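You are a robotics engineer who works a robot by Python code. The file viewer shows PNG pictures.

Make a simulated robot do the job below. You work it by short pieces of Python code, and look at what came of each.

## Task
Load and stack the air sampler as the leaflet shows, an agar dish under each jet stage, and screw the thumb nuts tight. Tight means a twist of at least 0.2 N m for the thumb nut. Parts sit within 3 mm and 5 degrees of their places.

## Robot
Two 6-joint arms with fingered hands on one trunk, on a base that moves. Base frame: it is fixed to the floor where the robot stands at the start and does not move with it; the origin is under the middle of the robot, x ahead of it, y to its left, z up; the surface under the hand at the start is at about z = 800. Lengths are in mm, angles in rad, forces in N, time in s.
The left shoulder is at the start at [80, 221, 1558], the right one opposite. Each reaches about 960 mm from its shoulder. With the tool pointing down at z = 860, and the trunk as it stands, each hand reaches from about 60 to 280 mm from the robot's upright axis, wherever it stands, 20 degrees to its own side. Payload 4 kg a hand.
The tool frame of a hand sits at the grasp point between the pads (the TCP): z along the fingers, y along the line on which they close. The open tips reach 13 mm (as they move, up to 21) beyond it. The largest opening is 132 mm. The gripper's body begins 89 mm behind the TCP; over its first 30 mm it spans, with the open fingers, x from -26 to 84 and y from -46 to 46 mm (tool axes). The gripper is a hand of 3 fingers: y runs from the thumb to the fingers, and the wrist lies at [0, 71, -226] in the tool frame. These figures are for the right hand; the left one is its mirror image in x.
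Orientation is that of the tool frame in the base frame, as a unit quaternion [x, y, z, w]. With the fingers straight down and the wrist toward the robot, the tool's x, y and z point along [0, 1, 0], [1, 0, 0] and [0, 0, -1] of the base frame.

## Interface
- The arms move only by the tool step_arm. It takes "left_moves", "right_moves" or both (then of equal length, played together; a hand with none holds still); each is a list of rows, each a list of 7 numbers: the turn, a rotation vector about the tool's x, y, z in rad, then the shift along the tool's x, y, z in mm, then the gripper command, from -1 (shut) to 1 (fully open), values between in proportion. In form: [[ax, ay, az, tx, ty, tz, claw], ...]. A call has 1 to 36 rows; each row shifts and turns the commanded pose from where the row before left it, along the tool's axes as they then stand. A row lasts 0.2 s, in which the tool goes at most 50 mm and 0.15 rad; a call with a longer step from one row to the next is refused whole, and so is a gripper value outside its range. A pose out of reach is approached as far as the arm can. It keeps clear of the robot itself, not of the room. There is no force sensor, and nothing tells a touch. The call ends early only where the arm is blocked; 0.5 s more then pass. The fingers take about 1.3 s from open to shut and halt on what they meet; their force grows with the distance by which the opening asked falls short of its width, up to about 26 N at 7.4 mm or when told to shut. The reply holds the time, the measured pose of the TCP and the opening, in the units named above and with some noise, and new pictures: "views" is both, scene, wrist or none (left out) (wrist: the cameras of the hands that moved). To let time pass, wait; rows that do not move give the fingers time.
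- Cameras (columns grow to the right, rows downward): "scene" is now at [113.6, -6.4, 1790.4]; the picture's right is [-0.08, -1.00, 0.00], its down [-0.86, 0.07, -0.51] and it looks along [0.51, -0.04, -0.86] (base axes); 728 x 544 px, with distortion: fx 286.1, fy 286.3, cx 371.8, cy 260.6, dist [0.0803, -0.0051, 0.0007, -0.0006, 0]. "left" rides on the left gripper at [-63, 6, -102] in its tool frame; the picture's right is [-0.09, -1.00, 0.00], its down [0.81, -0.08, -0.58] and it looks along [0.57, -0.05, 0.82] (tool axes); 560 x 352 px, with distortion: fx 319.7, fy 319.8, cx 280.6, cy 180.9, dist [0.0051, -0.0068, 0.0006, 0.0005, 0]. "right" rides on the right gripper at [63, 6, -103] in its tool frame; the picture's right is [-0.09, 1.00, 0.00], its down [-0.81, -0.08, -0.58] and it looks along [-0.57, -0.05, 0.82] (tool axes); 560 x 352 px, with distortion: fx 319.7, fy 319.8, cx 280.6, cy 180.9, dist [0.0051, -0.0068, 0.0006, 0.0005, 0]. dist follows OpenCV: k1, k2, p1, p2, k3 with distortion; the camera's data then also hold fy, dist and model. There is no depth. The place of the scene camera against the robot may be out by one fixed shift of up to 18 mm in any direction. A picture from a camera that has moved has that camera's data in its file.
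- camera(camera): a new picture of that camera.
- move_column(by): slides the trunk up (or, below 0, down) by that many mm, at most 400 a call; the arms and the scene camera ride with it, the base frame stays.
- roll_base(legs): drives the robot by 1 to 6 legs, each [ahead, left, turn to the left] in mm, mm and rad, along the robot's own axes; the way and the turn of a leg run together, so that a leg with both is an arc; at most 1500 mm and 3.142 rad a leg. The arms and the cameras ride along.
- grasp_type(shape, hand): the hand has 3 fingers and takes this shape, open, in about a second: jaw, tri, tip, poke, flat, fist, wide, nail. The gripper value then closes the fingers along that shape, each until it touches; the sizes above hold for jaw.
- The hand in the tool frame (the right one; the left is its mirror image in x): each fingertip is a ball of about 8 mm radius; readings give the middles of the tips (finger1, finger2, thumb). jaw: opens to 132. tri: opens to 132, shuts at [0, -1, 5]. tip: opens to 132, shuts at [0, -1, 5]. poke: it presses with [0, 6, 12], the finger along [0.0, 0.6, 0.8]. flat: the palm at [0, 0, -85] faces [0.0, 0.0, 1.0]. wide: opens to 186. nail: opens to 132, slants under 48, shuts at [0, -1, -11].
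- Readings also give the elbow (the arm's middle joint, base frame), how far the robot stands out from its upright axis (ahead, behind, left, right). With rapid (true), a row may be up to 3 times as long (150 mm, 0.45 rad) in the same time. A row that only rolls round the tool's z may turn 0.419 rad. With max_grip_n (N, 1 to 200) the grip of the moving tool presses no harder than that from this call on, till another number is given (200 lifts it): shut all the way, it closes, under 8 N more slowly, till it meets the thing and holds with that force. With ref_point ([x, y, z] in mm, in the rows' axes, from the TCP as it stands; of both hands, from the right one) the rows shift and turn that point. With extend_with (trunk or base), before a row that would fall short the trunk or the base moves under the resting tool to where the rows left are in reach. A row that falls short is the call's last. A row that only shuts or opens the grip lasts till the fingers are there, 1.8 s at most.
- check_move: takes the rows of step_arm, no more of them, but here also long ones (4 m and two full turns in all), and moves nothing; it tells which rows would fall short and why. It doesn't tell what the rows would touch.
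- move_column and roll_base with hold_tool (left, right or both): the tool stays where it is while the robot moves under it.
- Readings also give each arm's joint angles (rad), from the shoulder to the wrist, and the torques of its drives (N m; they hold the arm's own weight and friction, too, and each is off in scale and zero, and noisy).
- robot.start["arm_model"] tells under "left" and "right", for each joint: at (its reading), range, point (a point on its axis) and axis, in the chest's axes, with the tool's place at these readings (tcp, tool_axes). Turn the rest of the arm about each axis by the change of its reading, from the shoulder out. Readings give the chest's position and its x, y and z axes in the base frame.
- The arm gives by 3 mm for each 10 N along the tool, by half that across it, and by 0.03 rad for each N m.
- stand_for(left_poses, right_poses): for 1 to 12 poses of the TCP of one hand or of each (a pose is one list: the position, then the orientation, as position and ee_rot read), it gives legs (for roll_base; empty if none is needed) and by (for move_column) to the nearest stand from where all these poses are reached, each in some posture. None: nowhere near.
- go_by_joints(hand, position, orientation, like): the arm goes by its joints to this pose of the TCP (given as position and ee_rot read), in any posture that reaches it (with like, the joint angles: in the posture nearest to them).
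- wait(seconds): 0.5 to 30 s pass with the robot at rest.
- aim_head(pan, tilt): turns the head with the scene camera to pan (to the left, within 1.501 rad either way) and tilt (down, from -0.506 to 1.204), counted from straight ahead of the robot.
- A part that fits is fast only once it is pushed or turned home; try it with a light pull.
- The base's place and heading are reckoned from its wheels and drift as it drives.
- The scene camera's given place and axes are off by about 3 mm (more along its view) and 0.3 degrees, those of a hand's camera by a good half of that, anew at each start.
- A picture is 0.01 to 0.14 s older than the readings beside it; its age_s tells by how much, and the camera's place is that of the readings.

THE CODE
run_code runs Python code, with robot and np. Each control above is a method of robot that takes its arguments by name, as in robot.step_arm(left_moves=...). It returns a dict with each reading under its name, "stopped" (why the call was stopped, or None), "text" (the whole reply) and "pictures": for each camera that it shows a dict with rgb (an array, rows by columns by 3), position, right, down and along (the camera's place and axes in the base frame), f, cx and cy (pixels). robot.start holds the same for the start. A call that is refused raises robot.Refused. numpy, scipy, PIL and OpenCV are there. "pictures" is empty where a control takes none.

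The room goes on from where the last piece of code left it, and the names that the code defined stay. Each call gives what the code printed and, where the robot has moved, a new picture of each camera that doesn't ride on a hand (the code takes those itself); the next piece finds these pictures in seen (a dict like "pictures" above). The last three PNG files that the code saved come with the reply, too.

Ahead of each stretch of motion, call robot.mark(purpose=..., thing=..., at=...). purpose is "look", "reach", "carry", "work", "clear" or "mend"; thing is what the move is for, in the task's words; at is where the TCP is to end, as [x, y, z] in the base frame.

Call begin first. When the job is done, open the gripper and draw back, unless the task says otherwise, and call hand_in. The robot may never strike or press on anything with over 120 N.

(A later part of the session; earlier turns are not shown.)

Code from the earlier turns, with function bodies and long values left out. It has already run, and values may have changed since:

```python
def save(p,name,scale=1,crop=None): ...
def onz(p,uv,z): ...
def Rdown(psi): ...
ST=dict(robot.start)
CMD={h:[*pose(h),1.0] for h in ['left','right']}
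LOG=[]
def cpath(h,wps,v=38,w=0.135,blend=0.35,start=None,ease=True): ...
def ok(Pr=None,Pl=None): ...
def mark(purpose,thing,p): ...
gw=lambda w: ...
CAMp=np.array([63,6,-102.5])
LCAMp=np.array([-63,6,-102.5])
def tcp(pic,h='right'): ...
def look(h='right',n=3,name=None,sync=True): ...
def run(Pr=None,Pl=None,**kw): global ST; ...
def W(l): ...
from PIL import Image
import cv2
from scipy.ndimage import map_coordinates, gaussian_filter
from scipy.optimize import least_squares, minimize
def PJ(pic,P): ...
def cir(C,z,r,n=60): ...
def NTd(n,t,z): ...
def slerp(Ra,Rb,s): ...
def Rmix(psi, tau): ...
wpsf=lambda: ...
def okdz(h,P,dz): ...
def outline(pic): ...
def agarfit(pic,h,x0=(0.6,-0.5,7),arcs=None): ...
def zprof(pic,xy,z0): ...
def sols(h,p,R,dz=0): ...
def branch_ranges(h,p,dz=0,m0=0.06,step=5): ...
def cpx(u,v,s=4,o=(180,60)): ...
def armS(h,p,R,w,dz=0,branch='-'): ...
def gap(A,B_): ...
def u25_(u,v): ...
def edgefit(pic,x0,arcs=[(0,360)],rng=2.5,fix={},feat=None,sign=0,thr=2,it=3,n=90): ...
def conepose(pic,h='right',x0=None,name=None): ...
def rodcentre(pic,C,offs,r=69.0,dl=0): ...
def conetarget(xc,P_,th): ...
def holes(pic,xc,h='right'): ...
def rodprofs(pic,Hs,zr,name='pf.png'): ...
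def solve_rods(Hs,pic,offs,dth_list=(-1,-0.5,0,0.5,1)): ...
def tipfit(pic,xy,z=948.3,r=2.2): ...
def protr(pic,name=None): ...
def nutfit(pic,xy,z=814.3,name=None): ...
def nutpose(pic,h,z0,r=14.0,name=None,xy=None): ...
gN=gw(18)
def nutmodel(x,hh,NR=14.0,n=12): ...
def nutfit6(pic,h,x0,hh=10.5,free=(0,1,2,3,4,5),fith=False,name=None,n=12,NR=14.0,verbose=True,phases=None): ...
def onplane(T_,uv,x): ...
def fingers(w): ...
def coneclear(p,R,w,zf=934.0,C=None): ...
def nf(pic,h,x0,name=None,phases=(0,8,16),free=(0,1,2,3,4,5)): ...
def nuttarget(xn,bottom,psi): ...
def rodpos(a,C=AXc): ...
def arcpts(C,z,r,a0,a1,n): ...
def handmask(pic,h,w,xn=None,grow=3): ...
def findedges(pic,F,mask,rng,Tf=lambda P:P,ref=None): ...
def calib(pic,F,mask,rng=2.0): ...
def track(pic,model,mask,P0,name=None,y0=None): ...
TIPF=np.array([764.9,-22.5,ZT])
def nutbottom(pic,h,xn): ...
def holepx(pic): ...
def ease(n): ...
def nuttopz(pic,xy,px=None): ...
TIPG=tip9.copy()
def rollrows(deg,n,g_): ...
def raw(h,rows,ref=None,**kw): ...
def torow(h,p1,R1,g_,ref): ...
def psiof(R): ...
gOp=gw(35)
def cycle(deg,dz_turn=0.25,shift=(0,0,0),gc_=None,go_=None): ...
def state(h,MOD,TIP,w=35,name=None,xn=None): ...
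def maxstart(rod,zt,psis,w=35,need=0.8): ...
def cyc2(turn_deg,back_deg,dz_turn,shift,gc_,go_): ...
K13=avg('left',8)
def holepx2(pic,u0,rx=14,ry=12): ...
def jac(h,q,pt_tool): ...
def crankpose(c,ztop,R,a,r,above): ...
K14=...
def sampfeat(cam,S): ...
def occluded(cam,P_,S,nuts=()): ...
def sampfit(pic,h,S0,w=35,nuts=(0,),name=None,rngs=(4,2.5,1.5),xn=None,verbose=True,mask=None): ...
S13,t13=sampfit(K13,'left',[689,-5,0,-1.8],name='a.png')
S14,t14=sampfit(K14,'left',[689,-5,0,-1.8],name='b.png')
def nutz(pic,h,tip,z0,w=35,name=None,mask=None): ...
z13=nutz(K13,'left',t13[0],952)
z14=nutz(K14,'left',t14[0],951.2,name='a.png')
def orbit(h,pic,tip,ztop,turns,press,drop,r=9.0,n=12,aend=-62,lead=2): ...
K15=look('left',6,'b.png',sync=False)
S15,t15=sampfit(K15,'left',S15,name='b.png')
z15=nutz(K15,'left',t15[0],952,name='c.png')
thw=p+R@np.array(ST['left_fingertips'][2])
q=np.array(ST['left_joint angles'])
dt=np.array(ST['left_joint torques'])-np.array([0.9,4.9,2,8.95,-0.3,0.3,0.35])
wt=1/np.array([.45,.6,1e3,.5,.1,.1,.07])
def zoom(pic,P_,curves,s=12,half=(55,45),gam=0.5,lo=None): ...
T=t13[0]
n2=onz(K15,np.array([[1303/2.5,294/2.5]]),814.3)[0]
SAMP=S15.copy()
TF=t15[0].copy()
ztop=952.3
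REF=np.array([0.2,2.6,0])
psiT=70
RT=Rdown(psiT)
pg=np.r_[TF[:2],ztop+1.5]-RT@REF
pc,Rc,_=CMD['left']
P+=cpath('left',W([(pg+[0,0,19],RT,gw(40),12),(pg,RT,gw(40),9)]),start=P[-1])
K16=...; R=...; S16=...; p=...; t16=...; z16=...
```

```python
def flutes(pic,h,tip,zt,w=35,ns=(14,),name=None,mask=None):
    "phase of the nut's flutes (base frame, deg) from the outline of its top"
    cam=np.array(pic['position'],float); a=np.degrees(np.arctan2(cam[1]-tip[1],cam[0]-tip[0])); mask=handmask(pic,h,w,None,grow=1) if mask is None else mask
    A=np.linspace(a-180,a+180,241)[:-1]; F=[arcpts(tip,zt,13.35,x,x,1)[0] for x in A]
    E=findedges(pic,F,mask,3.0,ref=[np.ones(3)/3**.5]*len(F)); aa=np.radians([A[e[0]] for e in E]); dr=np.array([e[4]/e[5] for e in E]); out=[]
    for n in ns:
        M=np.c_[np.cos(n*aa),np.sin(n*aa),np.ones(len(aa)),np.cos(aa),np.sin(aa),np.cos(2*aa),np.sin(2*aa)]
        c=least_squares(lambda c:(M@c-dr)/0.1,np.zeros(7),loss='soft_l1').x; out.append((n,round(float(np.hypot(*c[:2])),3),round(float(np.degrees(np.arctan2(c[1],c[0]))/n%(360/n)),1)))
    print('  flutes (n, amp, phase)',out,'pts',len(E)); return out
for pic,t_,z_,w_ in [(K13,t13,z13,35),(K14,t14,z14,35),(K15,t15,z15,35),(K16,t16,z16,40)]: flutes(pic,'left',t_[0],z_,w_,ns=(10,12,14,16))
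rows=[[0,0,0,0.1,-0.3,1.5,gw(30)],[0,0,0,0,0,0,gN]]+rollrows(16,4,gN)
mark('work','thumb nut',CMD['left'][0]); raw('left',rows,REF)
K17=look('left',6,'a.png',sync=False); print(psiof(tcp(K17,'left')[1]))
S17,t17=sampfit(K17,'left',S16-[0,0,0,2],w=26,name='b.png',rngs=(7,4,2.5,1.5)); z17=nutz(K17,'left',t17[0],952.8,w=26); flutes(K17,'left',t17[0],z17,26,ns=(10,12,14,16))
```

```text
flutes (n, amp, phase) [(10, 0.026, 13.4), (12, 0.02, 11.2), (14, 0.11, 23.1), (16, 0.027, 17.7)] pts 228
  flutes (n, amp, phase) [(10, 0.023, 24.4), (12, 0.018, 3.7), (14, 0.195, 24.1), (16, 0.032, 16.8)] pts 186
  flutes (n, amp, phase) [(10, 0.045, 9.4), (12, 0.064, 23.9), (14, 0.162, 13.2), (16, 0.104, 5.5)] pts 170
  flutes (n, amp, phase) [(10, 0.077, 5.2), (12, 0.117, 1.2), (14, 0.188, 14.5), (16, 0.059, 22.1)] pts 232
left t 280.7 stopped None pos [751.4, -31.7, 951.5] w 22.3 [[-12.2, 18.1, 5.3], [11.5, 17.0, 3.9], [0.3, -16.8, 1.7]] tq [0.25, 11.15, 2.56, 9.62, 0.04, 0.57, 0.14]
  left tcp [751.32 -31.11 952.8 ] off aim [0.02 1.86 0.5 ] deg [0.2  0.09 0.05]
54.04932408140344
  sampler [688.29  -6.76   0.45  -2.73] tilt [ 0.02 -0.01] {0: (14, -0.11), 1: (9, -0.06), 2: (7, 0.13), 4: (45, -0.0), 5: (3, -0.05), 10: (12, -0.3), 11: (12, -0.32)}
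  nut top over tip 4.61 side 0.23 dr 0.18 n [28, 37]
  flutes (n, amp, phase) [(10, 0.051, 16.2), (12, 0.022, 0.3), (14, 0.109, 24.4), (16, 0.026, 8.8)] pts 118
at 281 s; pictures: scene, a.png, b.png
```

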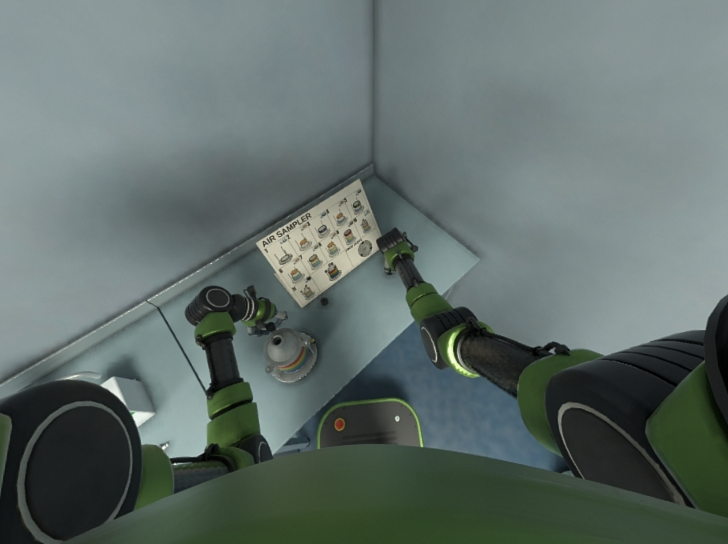

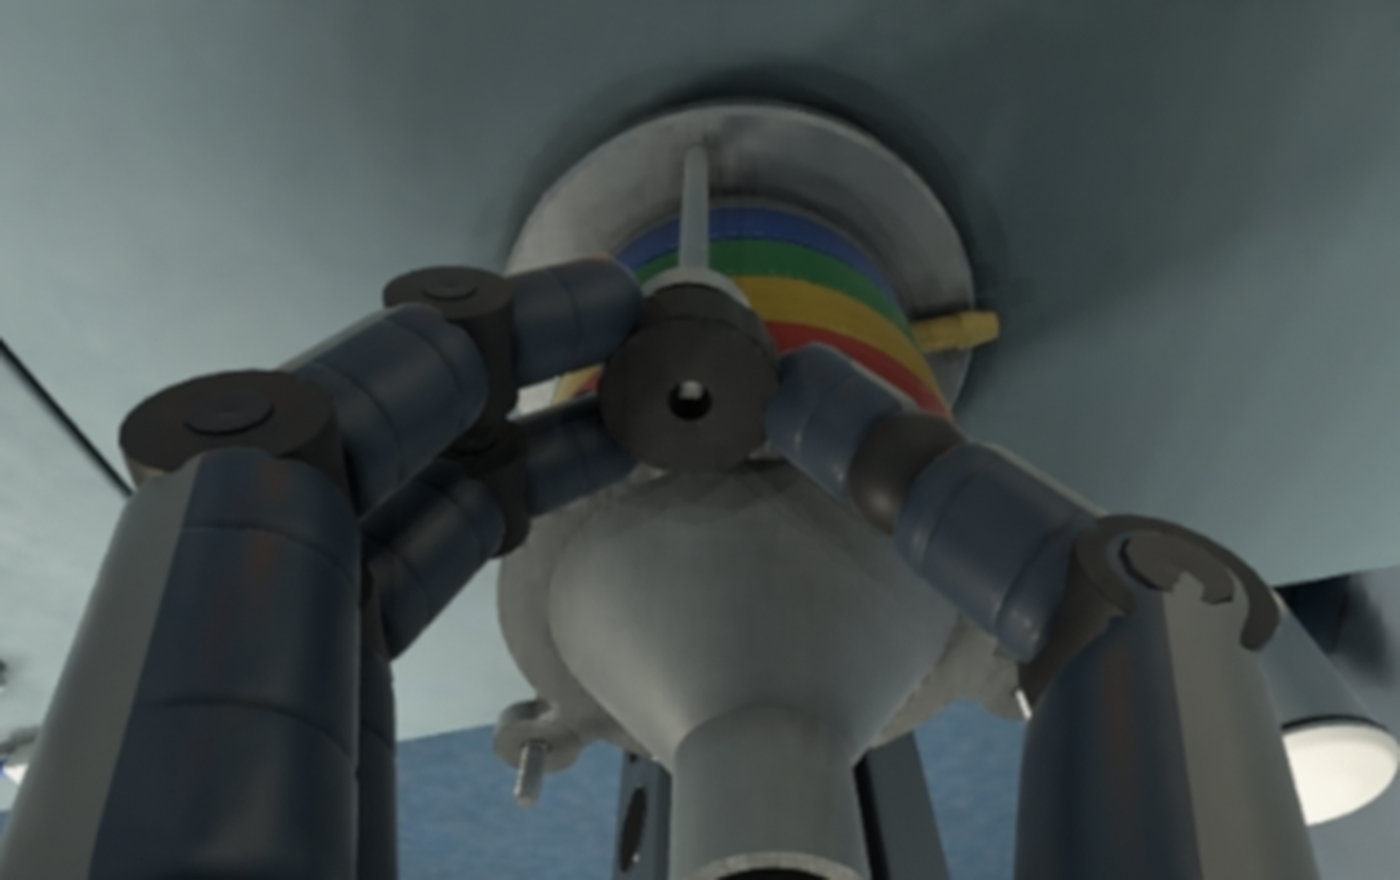

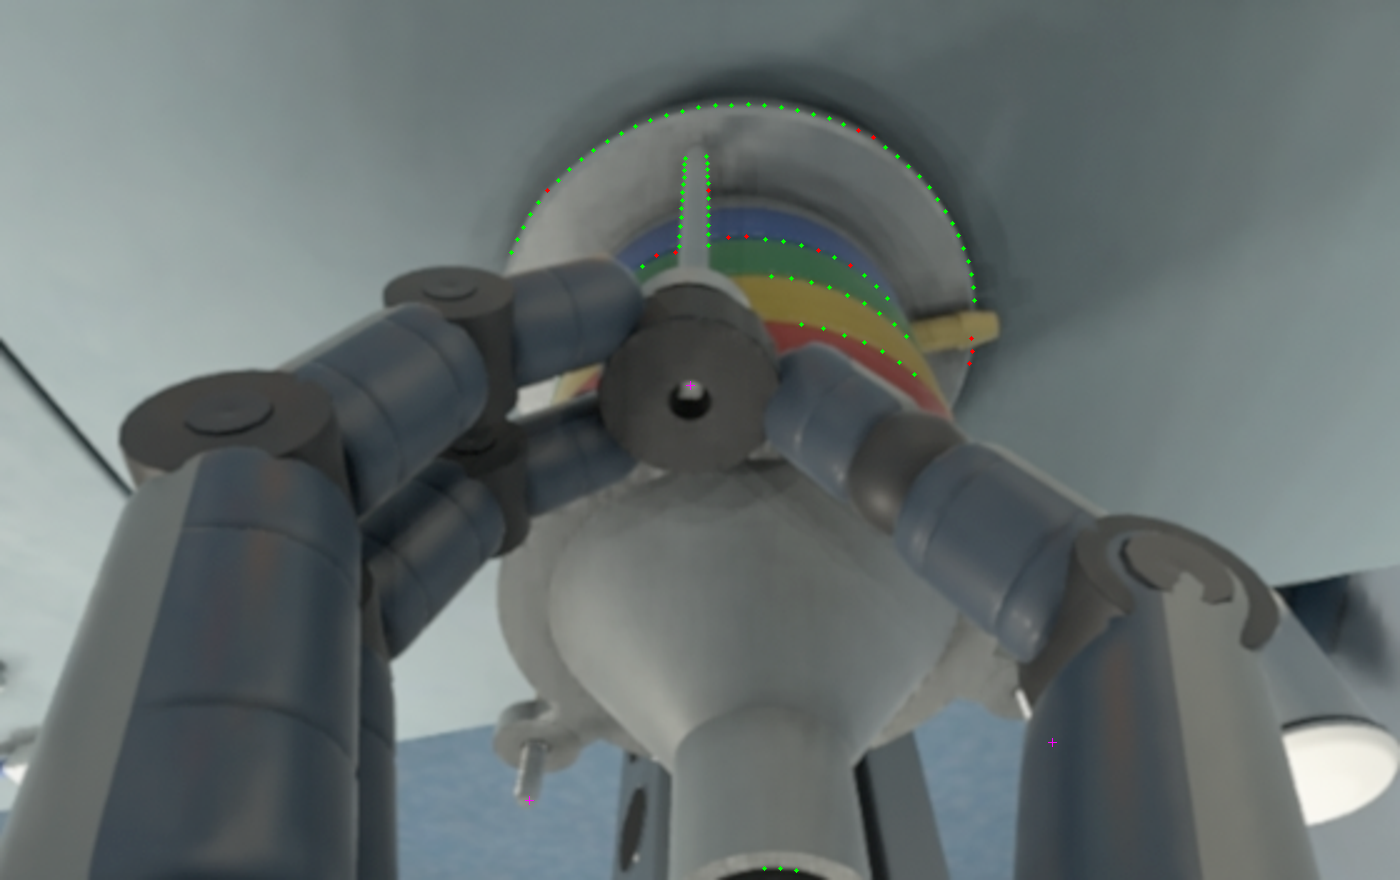

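```python
pics={k:v for k,v in globals().items() if isinstance(v,dict) and 'rgb' in v and 'position' in v and v['rgb'].shape[1]==560}
N2=np.array([719.2,-218,814.3]); N3=np.array([583.7,-457.4,814.3]); N1=np.array([897.2,22.8,814.3]); L_=[]
for k,v in pics.items():
    for nm,N in (('2',N2),('3',N3),('1',N1)):
        d=N-np.array(v['position']); dep=d@np.array(v['along'])
        if dep<50: continue
        u=PJ(v,[N])[0]
        if 20<u[0]<540 and 20<u[1]<335 and dep<420: L_.append((round(np.hypot(*d[:2])/-d[2],2),k,nm,round(dep),np.round(u)))
for l in sorted(L_,key=lambda l:-l[0])[:40]: print(l)
print([(k,round(psiof(tcp(v,'left')[1])),np.round(tcp(v,'left')[0],1)) for k,v in pics.items() if k[0]=='K'])
```

```text
(np.float64(1.86), 'N9', '2', 298, array([470., 314.]))
(np.float64(1.85), 'N2', '2', 247, array([487., 305.]))
(np.float64(1.64), 'R7', '1', 163, array([453., 291.]))
(np.float64(1.58), 'N3', '2', 268, array([468., 281.]))
(np.float64(1.56), 'M17', '1', 204, array([ 22., 244.]))
(np.float64(1.45), 'N1', '2', 258, array([495., 249.]))
(np.float64(1.43), 'M15', '1', 222, array([ 35., 233.]))
(np.float64(1.36), 'R9', '1', 161, array([362., 281.]))
(np.float64(1.34), 'K1', '2', 389, array([435., 256.]))
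(np.float64(1.28), 'N2', '3', 209, array([116., 244.]))
(np.float64(1.1), 'N1', '3', 243, array([148., 226.]))
(np.float64(1.09), 'N3', '3', 229, array([128., 219.]))
(np.float64(1.06), 'R6', '1', 212, array([417., 218.]))
(np.float64(1.06), 'R10', '1', 183, array([346., 239.]))
(np.float64(1.06), 'R10b', '1', 183, array([346., 239.]))
(np.float64(1.05), 'K12', '2', 311, array([429., 213.]))
(np.float64(1.05), 'K13', '2', 311, array([429., 213.]))
(np.float64(1.03), 'R29', '2', 200, array([ 44., 153.]))
(np.float64(1.03), 'K10', '2', 318, array([416., 212.]))
(np.float64(1.03), 'K11', '2', 317, array([419., 213.]))
(np.float64(1.01), 'K8', '2', 306, array([438., 218.]))
(np.float64(1.0), 'K7', '2', 308, array([437., 216.]))
(np.float64(0.97), 'N7', '1', 364, array([353., 217.]))
(np.float64(0.96), 'K6', '2', 314, array([435., 212.]))
(np.float64(0.95), 'R8', '1', 199, array([346., 221.]))
(np.float64(0.93), 'N6', '1', 377, array([349., 210.]))
(np.float64(0.93), 'K15', '2', 276, array([521., 118.]))
(np.float64(0.92), 'N7', '2', 303, array([ 68., 146.]))
(np.float64(0.91), 'K14', '2', 270, array([527., 111.]))
(np.float64(0.9), 'N5', '1', 387, array([347., 204.]))
(np.float64(0.87), 'N6', '2', 313, array([ 74., 142.]))
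(np.float64(0.87), 'N8', '1', 393, array([339., 205.]))
(np.float64(0.86), 'N4', '1', 393, array([343., 198.]))
(np.float64(0.86), 'N4b', '1', 393, array([343., 198.]))
(np.float64(0.84), 'K5', '2', 347, array([421., 187.]))
(np.float64(0.83), 'R6', '2', 59, array([246.,  27.]))
(np.float64(0.83), 'R35', '1', 267, array([43., 85.]))
(np.float64(0.83), 'N5', '2', 323, array([ 81., 134.]))
(np.float64(0.82), 'R28', '1', 266, array([46., 85.]))
(np.float64(0.82), 'R32', '2', 64, array([282., 175.]))
[('K1', 100, array([897.6,  25.3, 976.7])), ('K2', 110, array([899.8,  20.6, 834.2])), ('K3', 110, array([897.5,  20.7, 813.8])), ('K4', 110, array([897. ,  22.8, 839.6])), ('K5', 116, array([ 768. ,  -25.7, 1002.3])), ('K6', 116, array([766.3, -24.8, 963.5])), ('K7', 116, array([765.6, -24.8, 954.6])), ('K8', 116, array([766. , -24. , 952.4])), ('K9', 30, array([763.3, -21.1, 949.9])), ('K10', 118, array([767.3, -26.1, 953.7])), ('K11', 118, array([766.5, -23.8, 953. ])), ('K12', 115, array([769.4, -23. , 949.2])), ('K13', 115, array([769.4, -23. , 949.2])), ('K14', 88, array([750.4,  -8. , 967.3])), ('K15', 88, array([755.6,  -7.1, 967.2])), ('K16', 70, array([752. , -32.9, 955.2])), ('K17', 54, array([751.3, -31.1, 952.8]))]
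at 281 s; pictures: none, as the robot has not moved
```

```python
tiles=[]
for k,N in [('R7',N1),('R9',N1),('N2',N3),('N2',N2),('M17',N1),('R10',N1)]:
    v=pics[k]; u=PJ(v,[N-[0,0,7]])[0]; hw=36
    if u[0]<hw: P_=onz(v,np.array([[hw+1,u[1]]]),807)[0]
    else: P_=N-[0,0,7]
    t_=zoom(v,P_,[],s=7,half=(hw,hw)); T_=np.zeros((hw*14,hw*14,3),np.uint8); T_[:t_.shape[0],:t_.shape[1]]=t_; tiles.append(T_)
Image.fromarray(np.vstack([np.hstack(tiles[:3]),np.hstack(tiles[3:])])).save('a.png')
```

```text
at 281 s; pictures: a.png
```

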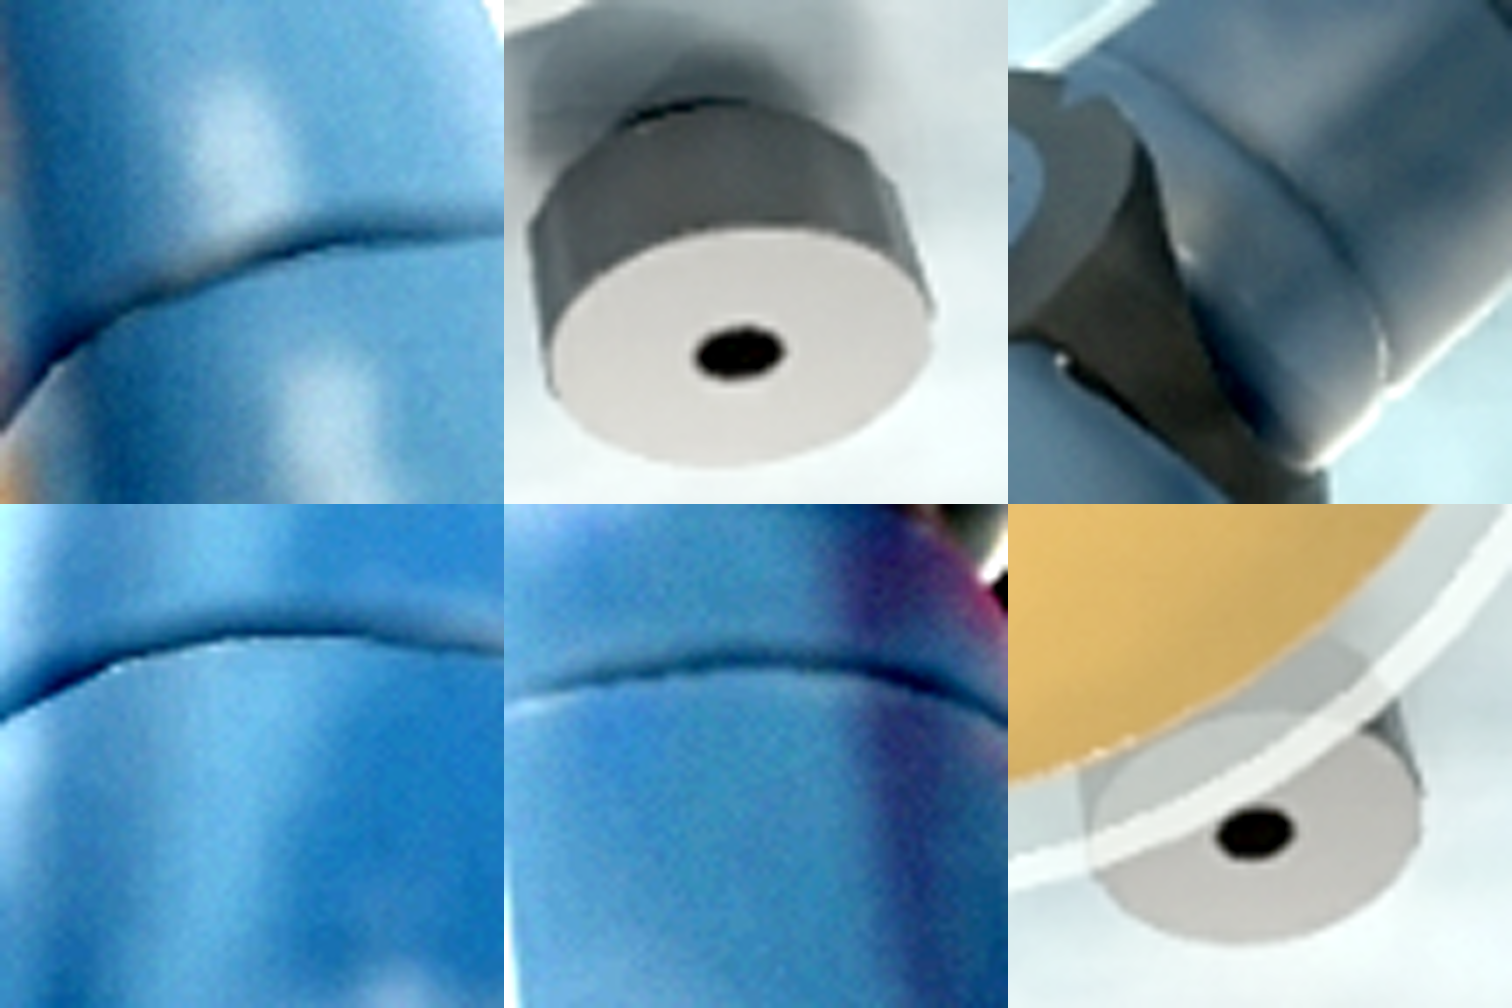

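```python
v=pics['R9']; u0=PJ(v,[N1-[0,0,7]])[0]; x0,y0=int(u0[0]-36),int(u0[1]-36)
hp=np.array([[x0+(741-504)/7-0.5,y0+353/7-0.5]]); c=onz(v,hp,814.3)[0]
f=edgefit(v,[*c,13.4],[(0,360)],4,{3:13.4},sign=-1 if False else 0); print(c,f)
c=f[0][:3]; cam=np.array(v['position']); print('tan',np.hypot(*(c-cam)[:2])/(cam-c)[2])
cur=[(cir(c,c[2],13.4),(255,0,0)),(cir(c,c[2]-12,13.4),(0,255,255)),(cir(c,c[2]-18,7),(255,255,0)),(cir(c,c[2]-16,9),(255,0,255))]
A_=zoom(v,c-[0,0,8],cur,s=12,half=(36,36),gam=0.4); B_=zoom(v,c-[0,0,8],[],s=12,half=(36,36),gam=0.4,lo=(0.2,0.6))
Image.fromarray(np.hstack([A_,B_])).save('a.png')
```

```text
[900.13  24.07 814.3 ] (array([900.6 ,  21.53, 816.21,  13.4 ]), 0.099, 88)
tan 1.3707996790746684
at 281 s; pictures: a.png
```

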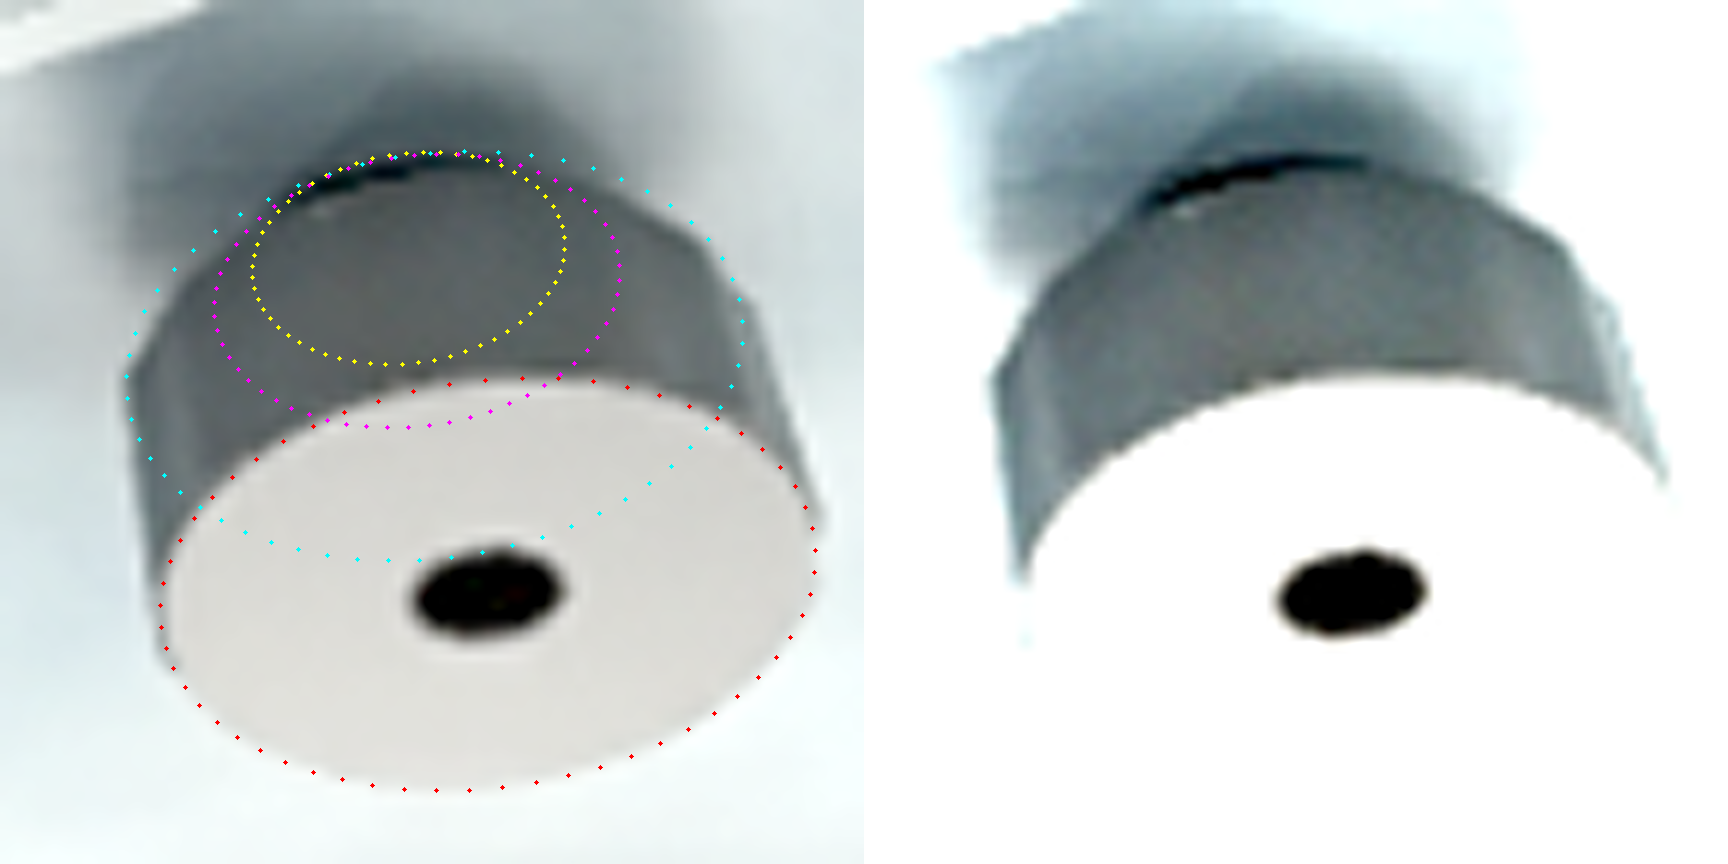

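```python
def prof(deg,g_,mx=0.27,shift=(0,0,0),when='last'):
    a=np.radians(abs(deg)); n=max(2,int(np.ceil(a/mx+0.9))); w=np.ones(n); w[0]=w[-1]=0.55; w/=w.sum()
    rows=[[0,0,float(np.sign(deg)*a*x),0,0,0,float(g_)] for x in w]
    for i,r_ in enumerate(rows):
        f={'last':float(i==n-1),'first':float(i==0),'all':1/n}[when]; r_[3:6]=[f*s_ for s_ in shift]
    return rows
def survey(h,k,S0,z0,w=35,name=None,nuts=(0,),rngs=(6,3.5,2,1.5)):
    pic=look(h,6,name,sync=False); S_,t_=sampfit(pic,h,S0,w=w,nuts=nuts,rngs=rngs,verbose=False); z_=nutz(pic,h,t_[k],z0,w=w); ph=flutes(pic,h,t_[k],z_,w)[0][2]
    p,R=tcp(pic,h); nt=R.T@(np.r_[t_[k][:2],z_]-p)
    print('  psi',round(psiof(R),1),'sampler',np.round(S_,1),'nut in tool',np.round(nt,2),'tcp over flange',round(p[2]-t_[k][2]+14.3,1),'phase rel',round((ph-S_[3])%(360/14),1))
    return pic,S_,t_,z_,nt,ph
rows=prof(25,gN)+[[0,0,0,0,0,0,gOp]]+prof(-64,gOp,shift=(0,0,-3),when='first')
raw('left',rows,REF,max_grip_n=9)
K18,S18,t18,z18,nt,ph=survey('left',0,S17,z17,name='a.png'); print('expected phase',(24.4-25)%25.7)
```

```text
left t 284.2 stopped None pos [754.2, -31.8, 956.0] w 35.2 [[-10.9, 26.0, 5.8], [12.0, 25.4, 4.5], [0.1, -25.5, 3.9]] tq [0.39, 6.02, 2.39, 9.18, -0.15, 0.43, 0.33]
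  left tcp [754.31 -32.42 955.61] off aim [1.32 0.91 0.31] deg [ 0.44  0.26 -0.18]
  nut top over tip 5.88 side 0.04 dr -0.03 n [68, 53]
  flutes (n, amp, phase) [(14, 0.164, 1.2)] pts 236
  psi 92.8 sampler [689.5  -7.4  -0.3  -2.8] nut in tool [-0.25  1.7   2.06] tcp over flange 22.2 phase rel 4.0
expected phase 25.099999999999998
at 284 s; pictures: scene, a.png
```

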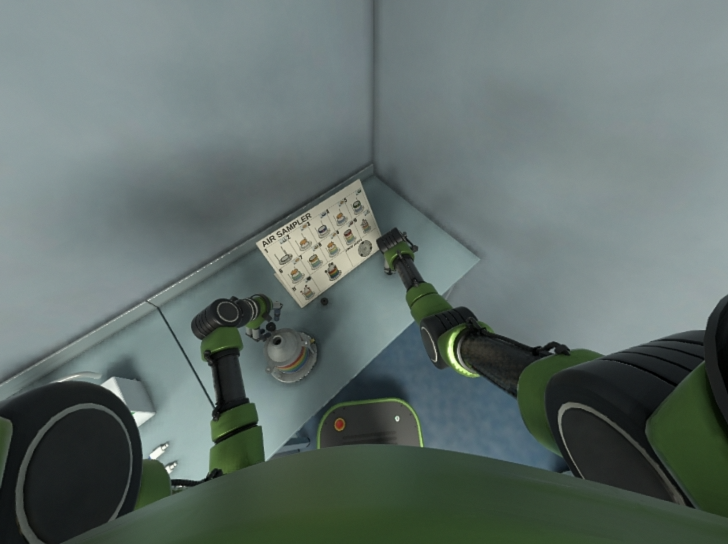

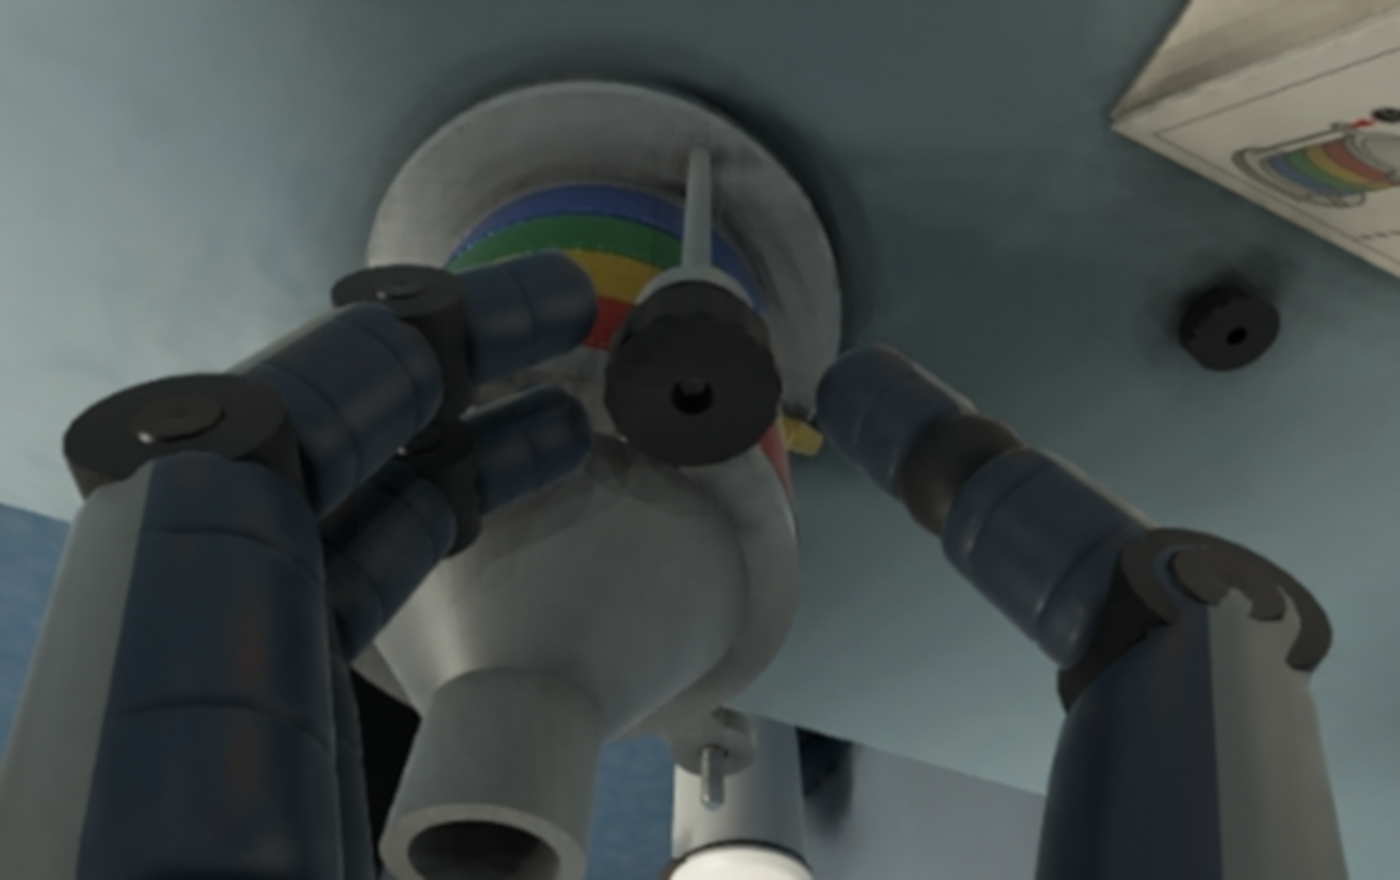

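```python
def gauge(pic,h,tip,zt,verbose=True):
    "along the line through the hole, away from the camera: where the rod's tip ends, where the hole ends; the ear's lower edge"
    cam=np.array(pic['position'],float); d=tip[:2]-cam[:2]; d/=np.linalg.norm(d); t_=np.array([-d[1],d[0]])
    im=np.sqrt(pic['rgb'].astype(float).mean(2)+2)
    hf=edgefit(pic,[tip[0],tip[1],zt,3.25],[(np.degrees(np.arctan2(d[1],d[0]))-105,np.degrees(np.arctan2(d[1],d[0]))+105)],3,{2:zt,3:3.25},sign=1,n=60,thr=1)[0]
    s=np.arange(-3,5,0.05); f=np.mean([map_coordinates(im,PJ(pic,np.c_[hf[0]+s*d[0]+w*t_[0],hf[1]+s*d[1]+w*t_[1],np.full(len(s),zt)])[:,::-1].T,order=3) for w in (-.6,0,.6)],0)
    j=np.where((s>0)&(s<3))[0]; j=j[f[j].argmin()]; k=f[:j].argmax(); mid=(f[k]+f[j])/2; e=s[k+np.argmax(f[k:j]<mid)]
    tn=np.hypot(*(hf[:2]-cam[:2]))/(cam[2]-zt); g=(2.2-e)/tn
    if verbose: print('  gauge: top over tip',round(g,2),'(tan %.2f, contrast %.1f)'%(tn,f[k]-f[j]))
    return g
for pic,t_,z_ in [(K13,t13,z13),(K14,t14,z14),(K16,t16,z16),(K17,t17,z17),(K18,t18,z18)]: gauge(pic,'left',t_[0],z_)
def stroke(h,deg,nt,dz=0.0,back=None,gc=gN,N=9):
    fix=np.clip((nt-REF)[:2]*0.7,-2,2); fix[np.abs(fix)<0.5]=0
    rows=([[0,0,0,fix[0],fix[1],0,gw(30)]] if fix.any() else [])+[[0,0,0,0,0,0,gc]]+prof(deg,gc,shift=(0,0,dz),when='all')
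    back=deg if back is None else back
    if back: rows+=[[0,0,0,0,0,0,gOp]]+prof(-back,gOp,mx=0.3)
    return raw(h,rows,REF,max_grip_n=N)
stroke('left',64,nt,0.25)
K19,S19,t19,z19,nt,ph=survey('left',0,S18,z18); gauge(K19,'left',t19[0],z19)
```

```text
gauge: top over tip 4.57 (tan 0.78, contrast 2.2)
  gauge: top over tip 5.27 (tan 0.55, contrast 2.3)
  gauge: top over tip 4.24 (tan 0.61, contrast 4.6)
  gauge: top over tip 4.38 (tan 0.62, contrast 7.5)
  gauge: top over tip 4.12 (tan 0.61, contrast 3.6)
left t 289.1 stopped None pos [752.6, -34.0, 955.4] w 33.5 [[-12.4, 24.8, 5.5], [12.0, 25.4, 4.5], [0.1, -25.5, 3.9]] tq [0.7, 6.77, 2.45, 9.99, -0.26, 0.35, 0.28]
  left tcp [752.13 -32.67 956.22] off aim [-0.9   1.28  1.17] deg [0.16 0.04 0.06]
  nut top over tip 5.34 side -0.1 dr -0.01 n [67, 56]
  flutes (n, amp, phase) [(14, 0.171, 18.8)] pts 233
  psi 93.1 sampler [688.3  -6.7   0.1  -2.8] nut in tool [-1.34  2.67  2.67] tcp over flange 22.3 phase rel 21.6
  gauge: top over tip 4.25 (tan 0.59, contrast 3.5)
at 289 s; pictures: scene
```

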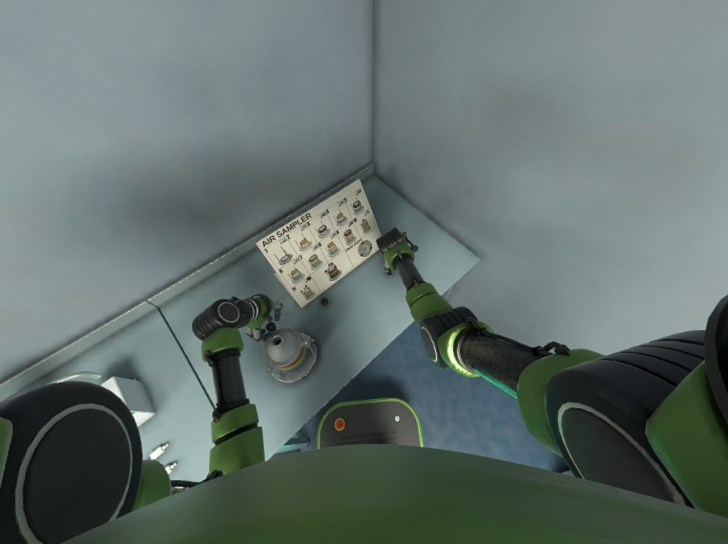

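```python
stroke('left',64,nt,0.25)
K20,S20,t20,z20,nt,ph=survey('left',0,S19,z19); gauge(K20,'left',t20[0],z20)
Image.fromarray(np.hstack([zoom(k_,t_[0]-[0,0,3],[],s=7,half=(42,42),lo=(0.1,0.65)) for k_,t_ in [(K18,t18),(K19,t19),(K20,t20)]])).save('a.png')
```

```text
left t 293.8 stopped None pos [754.7, -32.7, 954.5] w 35.3 [[-10.8, 24.8, 5.6], [12.0, 25.4, 4.5], [0.1, -25.5, 3.9]] tq [0.44, 6.17, 2.08, 9.29, -0.28, 0.54, 0.25]
  left tcp [754.36 -33.63 955.07] off aim [0.26 0.27 0.27] deg [ 0.05  0.34 -0.15]
  nut top over tip 5.57 side -0.03 dr -0.07 n [67, 59]
  flutes (n, amp, phase) [(14, 0.128, 10.2)] pts 230
  psi 92.8 sampler [689.1  -7.6  -0.1  -2.9] nut in tool [0.1  2.69 1.49] tcp over flange 21.3 phase rel 13.1
  gauge: top over tip 3.81 (tan 0.62, contrast 3.6)
at 294 s; pictures: scene, a.png
```

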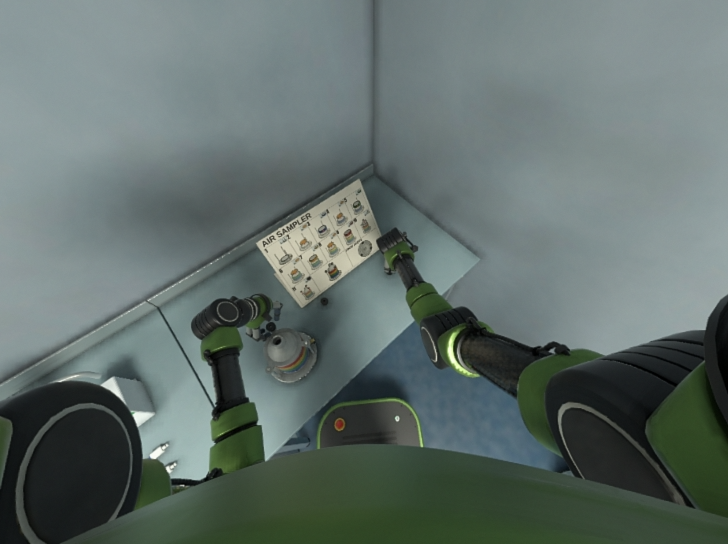

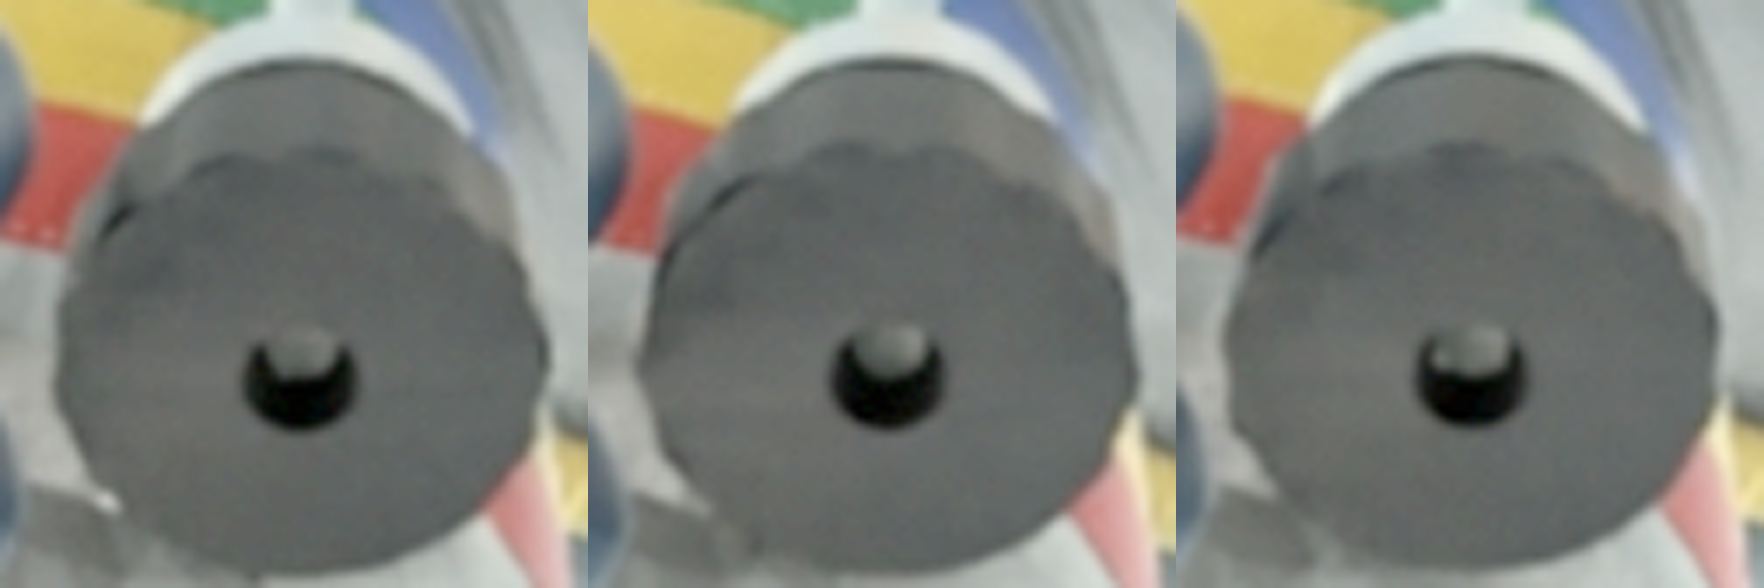

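```python
HIST=[]; cur=dict(pic=K20,S=S20,t=t20,z=z20,nt=nt,ph=ph)
def rundown(h,k,deg,nmax,expect,nuts,hf=21.5):
    global cur
    for i in range(nmax):
        p,R=tcp(cur['pic'],h); hh=p[2]-cur['t'][k][2]+14.3
        stroke(h,deg,cur['nt'],float(np.clip((hh-hf)*0.4,-0.6,0.6)))
        pic,S_,t_,z_,nt,ph=survey(h,k,cur['S'],cur['z'],nuts=nuts); g=gauge(pic,h,t_[k],z_)
        P_=360/14; d=((cur['ph']-cur['S'][3])-(ph-S_[3])-expect+P_/2)%P_-P_/2; mv=np.hypot(*(S_-cur['S'])[:2]); dy=S_[3]-cur['S'][3]
        cur=dict(pic=pic,S=S_,t=t_,z=z_,nt=nt,ph=ph); HIST.append((h,k,round(expect+d,1),round(g,2),np.round(S_,1)))
        print('== stroke',i,'turn',round(expect+d,1),'gauge',round(g,2),'moved',round(mv,1),round(dy,1))
        if abs(d)>4 or mv>3 or abs(dy)>1.2 or np.abs(nt-REF)[:2].max()>3: break
rundown('left',0,64,5,60.5,(0,))
```

```text
left t 298.8 stopped None pos [754.9, -32.1, 954.5] w 34.0 [[-10.8, 24.8, 5.6], [12.0, 26.2, 4.7], [0.1, -25.5, 3.9]] tq [0.71, 5.69, 2.01, 9.39, -0.21, 0.59, 0.36]
  left tcp [754.89 -34.02 956.36] off aim [ 0.78 -0.12  1.5 ] deg [ 0.19  0.17 -0.03]
  nut top over tip 5.24 side 0.01 dr -0.05 n [68, 52]
  flutes (n, amp, phase) [(14, 0.149, 25.5)] pts 235
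  psi 93.0 sampler [689.9  -7.9   0.7  -2.8] nut in tool [-0.21  2.85  2.29] tcp over flange 21.8 phase rel 2.5
  gauge: top over tip 3.64 (tan 0.60, contrast 4.6)
== stroke 0 turn 61.9 gauge 3.64 moved 0.8 0.1
left t 303.5 stopped None pos [754.9, -32.0, 954.4] w 36.7 [[-10.8, 24.8, 5.6], [12.0, 26.2, 4.7], [0.1, -26.5, 2.9]] tq [0.14, 6.47, 2.48, 9.24, -0.21, 0.53, 0.48]
  left tcp [753.91 -32.8  955.89] off aim [-0.2   1.1   1.16] deg [-0.03  0.26 -0.12]
  nut top over tip 4.55 side -0.16 dr 0.0 n [70, 60]
  flutes (n, amp, phase) [(14, 0.147, 17.5)] pts 235
  psi 92.9 sampler [688.4  -6.7  -0.1  -2.9] nut in tool [0.36 2.82 3.13] tcp over flange 22.0 phase rel 20.4
  gauge: top over tip 3.54 (tan 0.61, contrast 4.7)
== stroke 1 turn 59.3 gauge 3.54 moved 1.9 -0.1
left t 308.5 stopped None pos [756.5, -32.4, 954.2] w 35.3 [[-10.8, 24.8, 5.6], [12.6, 24.7, 4.3], [0.3, -25.6, 3.9]] tq [1.82, 6.3, 1.9, 9.77, -0.15, 0.43, 0.26]
  left tcp [754.05 -32.66 955.13] off aim [-0.06  1.24  0.59] deg [0.15 0.32 0.12]
  nut top over tip 4.25 side -0.17 dr 0.01 n [67, 55]
  flutes (n, amp, phase) [(14, 0.137, 7.9)] pts 225
  psi 93.1 sampler [687.9  -6.9  -0.4  -2.8] nut in tool [1.08 2.54 2.99] tcp over flange 21.5 phase rel 10.7
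  gauge: top over tip 3.33 (tan 0.62, contrast 4.1)
== stroke 2 turn 61.0 gauge 3.33 moved 0.6 0.0
left t 313.4 stopped None pos [755.2, -32.6, 955.4] w 35.5 [[-10.8, 24.8, 5.6], [12.6, 24.7, 4.3], [0.3, -25.6, 3.9]] tq [0.69, 6.16, 2.4, 9.69, -0.2, 0.46, 0.35]
  left tcp [753.81 -32.51 956.09] off aim [0.31 1.42 1.56] deg [0.15 0.28 0.08]
  nut top over tip 4.39 side -0.07 dr -0.03 n [70, 53]
  flutes (n, amp, phase) [(14, 0.207, 24.5)] pts 234
  psi 93.1 sampler [688.8  -6.6   0.2  -2.8] nut in tool [-0.07  2.64  3.33] tcp over flange 22.0 phase rel 1.6
  gauge: top over tip 3.07 (tan 0.60, contrast 4.4)
== stroke 3 turn 60.5 gauge 3.07 moved 0.9 0.0
left t 318.2 stopped None pos [755.1, -32.6, 954.0] w 33.6 [[-11.6, 26.2, 6.6], [12.6, 24.7, 4.3], [0.3, -25.6, 3.9]] tq [0.63, 6.25, 1.96, 9.67, -0.19, 0.41, 0.22]
  left tcp [753.75 -33.21 956.23] off aim [0.26 0.72 1.9 ] deg [0.03 0.48 0.06]
  nut top over tip 4.84 side -0.08 dr -0.13 n [69, 57]
  flutes (n, amp, phase) [(14, 0.176, 16.5)] pts 230
  psi 93.1 sampler [689.   -7.    1.3  -2.8] nut in tool [-0.43  2.84  2.13] tcp over flange 21.3 phase rel 19.3
  gauge: top over tip 2.87 (tan 0.61, contrast 4.8)
== stroke 4 turn 59.4 gauge 2.87 moved 0.5 -0.0
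at 318 s; pictures: scene
```

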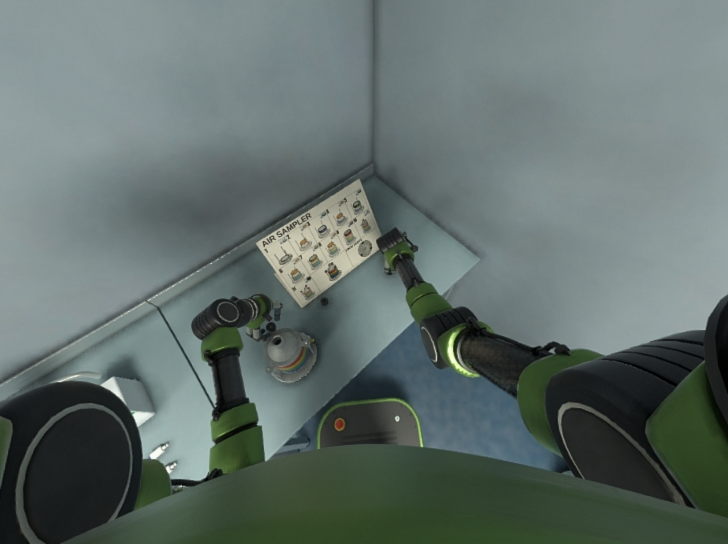

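```python
import io,contextlib
def quiet(f,*a,**k):
    b=io.StringIO()
    try:
        with contextlib.redirect_stdout(b): f(*a,**k)
    finally:
        L=b.getvalue().split('\n'); print('\n'.join([l for l in L[:-8] if l.startswith('==') or 'short' in l]+L[-8:]))
quiet(rundown,'left',0,64,6,60.5,(0,),21.0)
save(cur['pic'],'a.png',2)
```

```text
== stroke 0 turn 60.5 gauge 2.66 moved 1.0 -0.1
== stroke 1 turn 60.1 gauge 2.39 moved 1.2 -0.0
== stroke 2 turn 58.9 gauge 2.29 moved 1.3 -0.0
== stroke 3 turn 58.2 gauge 2.04 moved 2.0 0.4
== stroke 4 turn 57.8 gauge 1.8 moved 0.8 -0.2
left t 346.8 stopped None pos [755.4, -33.1, 955.0] w 34.7 [[-11.5, 26.6, 5.1], [12.6, 24.7, 4.3], [0.2, -26.6, 4.1]] tq [1.04, 6.24, 2.37, 9.25, -0.19, 0.55, 0.36]
  left tcp [755.85 -33.28 954.7 ] off aim [0.89 0.66 0.46] deg [0.12 0.38 0.19]
  nut top over tip -0.13 side 0.35 dr 0.36 n [70, 49]
  flutes (n, amp, phase) [(14, 0.124, 0.2)] pts 229
  psi 93.2 sampler [688.   -7.4  -1.   -2.6] nut in tool [2.81 2.9  6.88] tcp over flange 21.0 phase rel 2.8
  gauge: top over tip 1.71 (tan 0.61, contrast 5.8)
== stroke 5 turn 55.3 gauge 1.71 moved 1.6 0.2
at 347 s; pictures: scene, a.png
```

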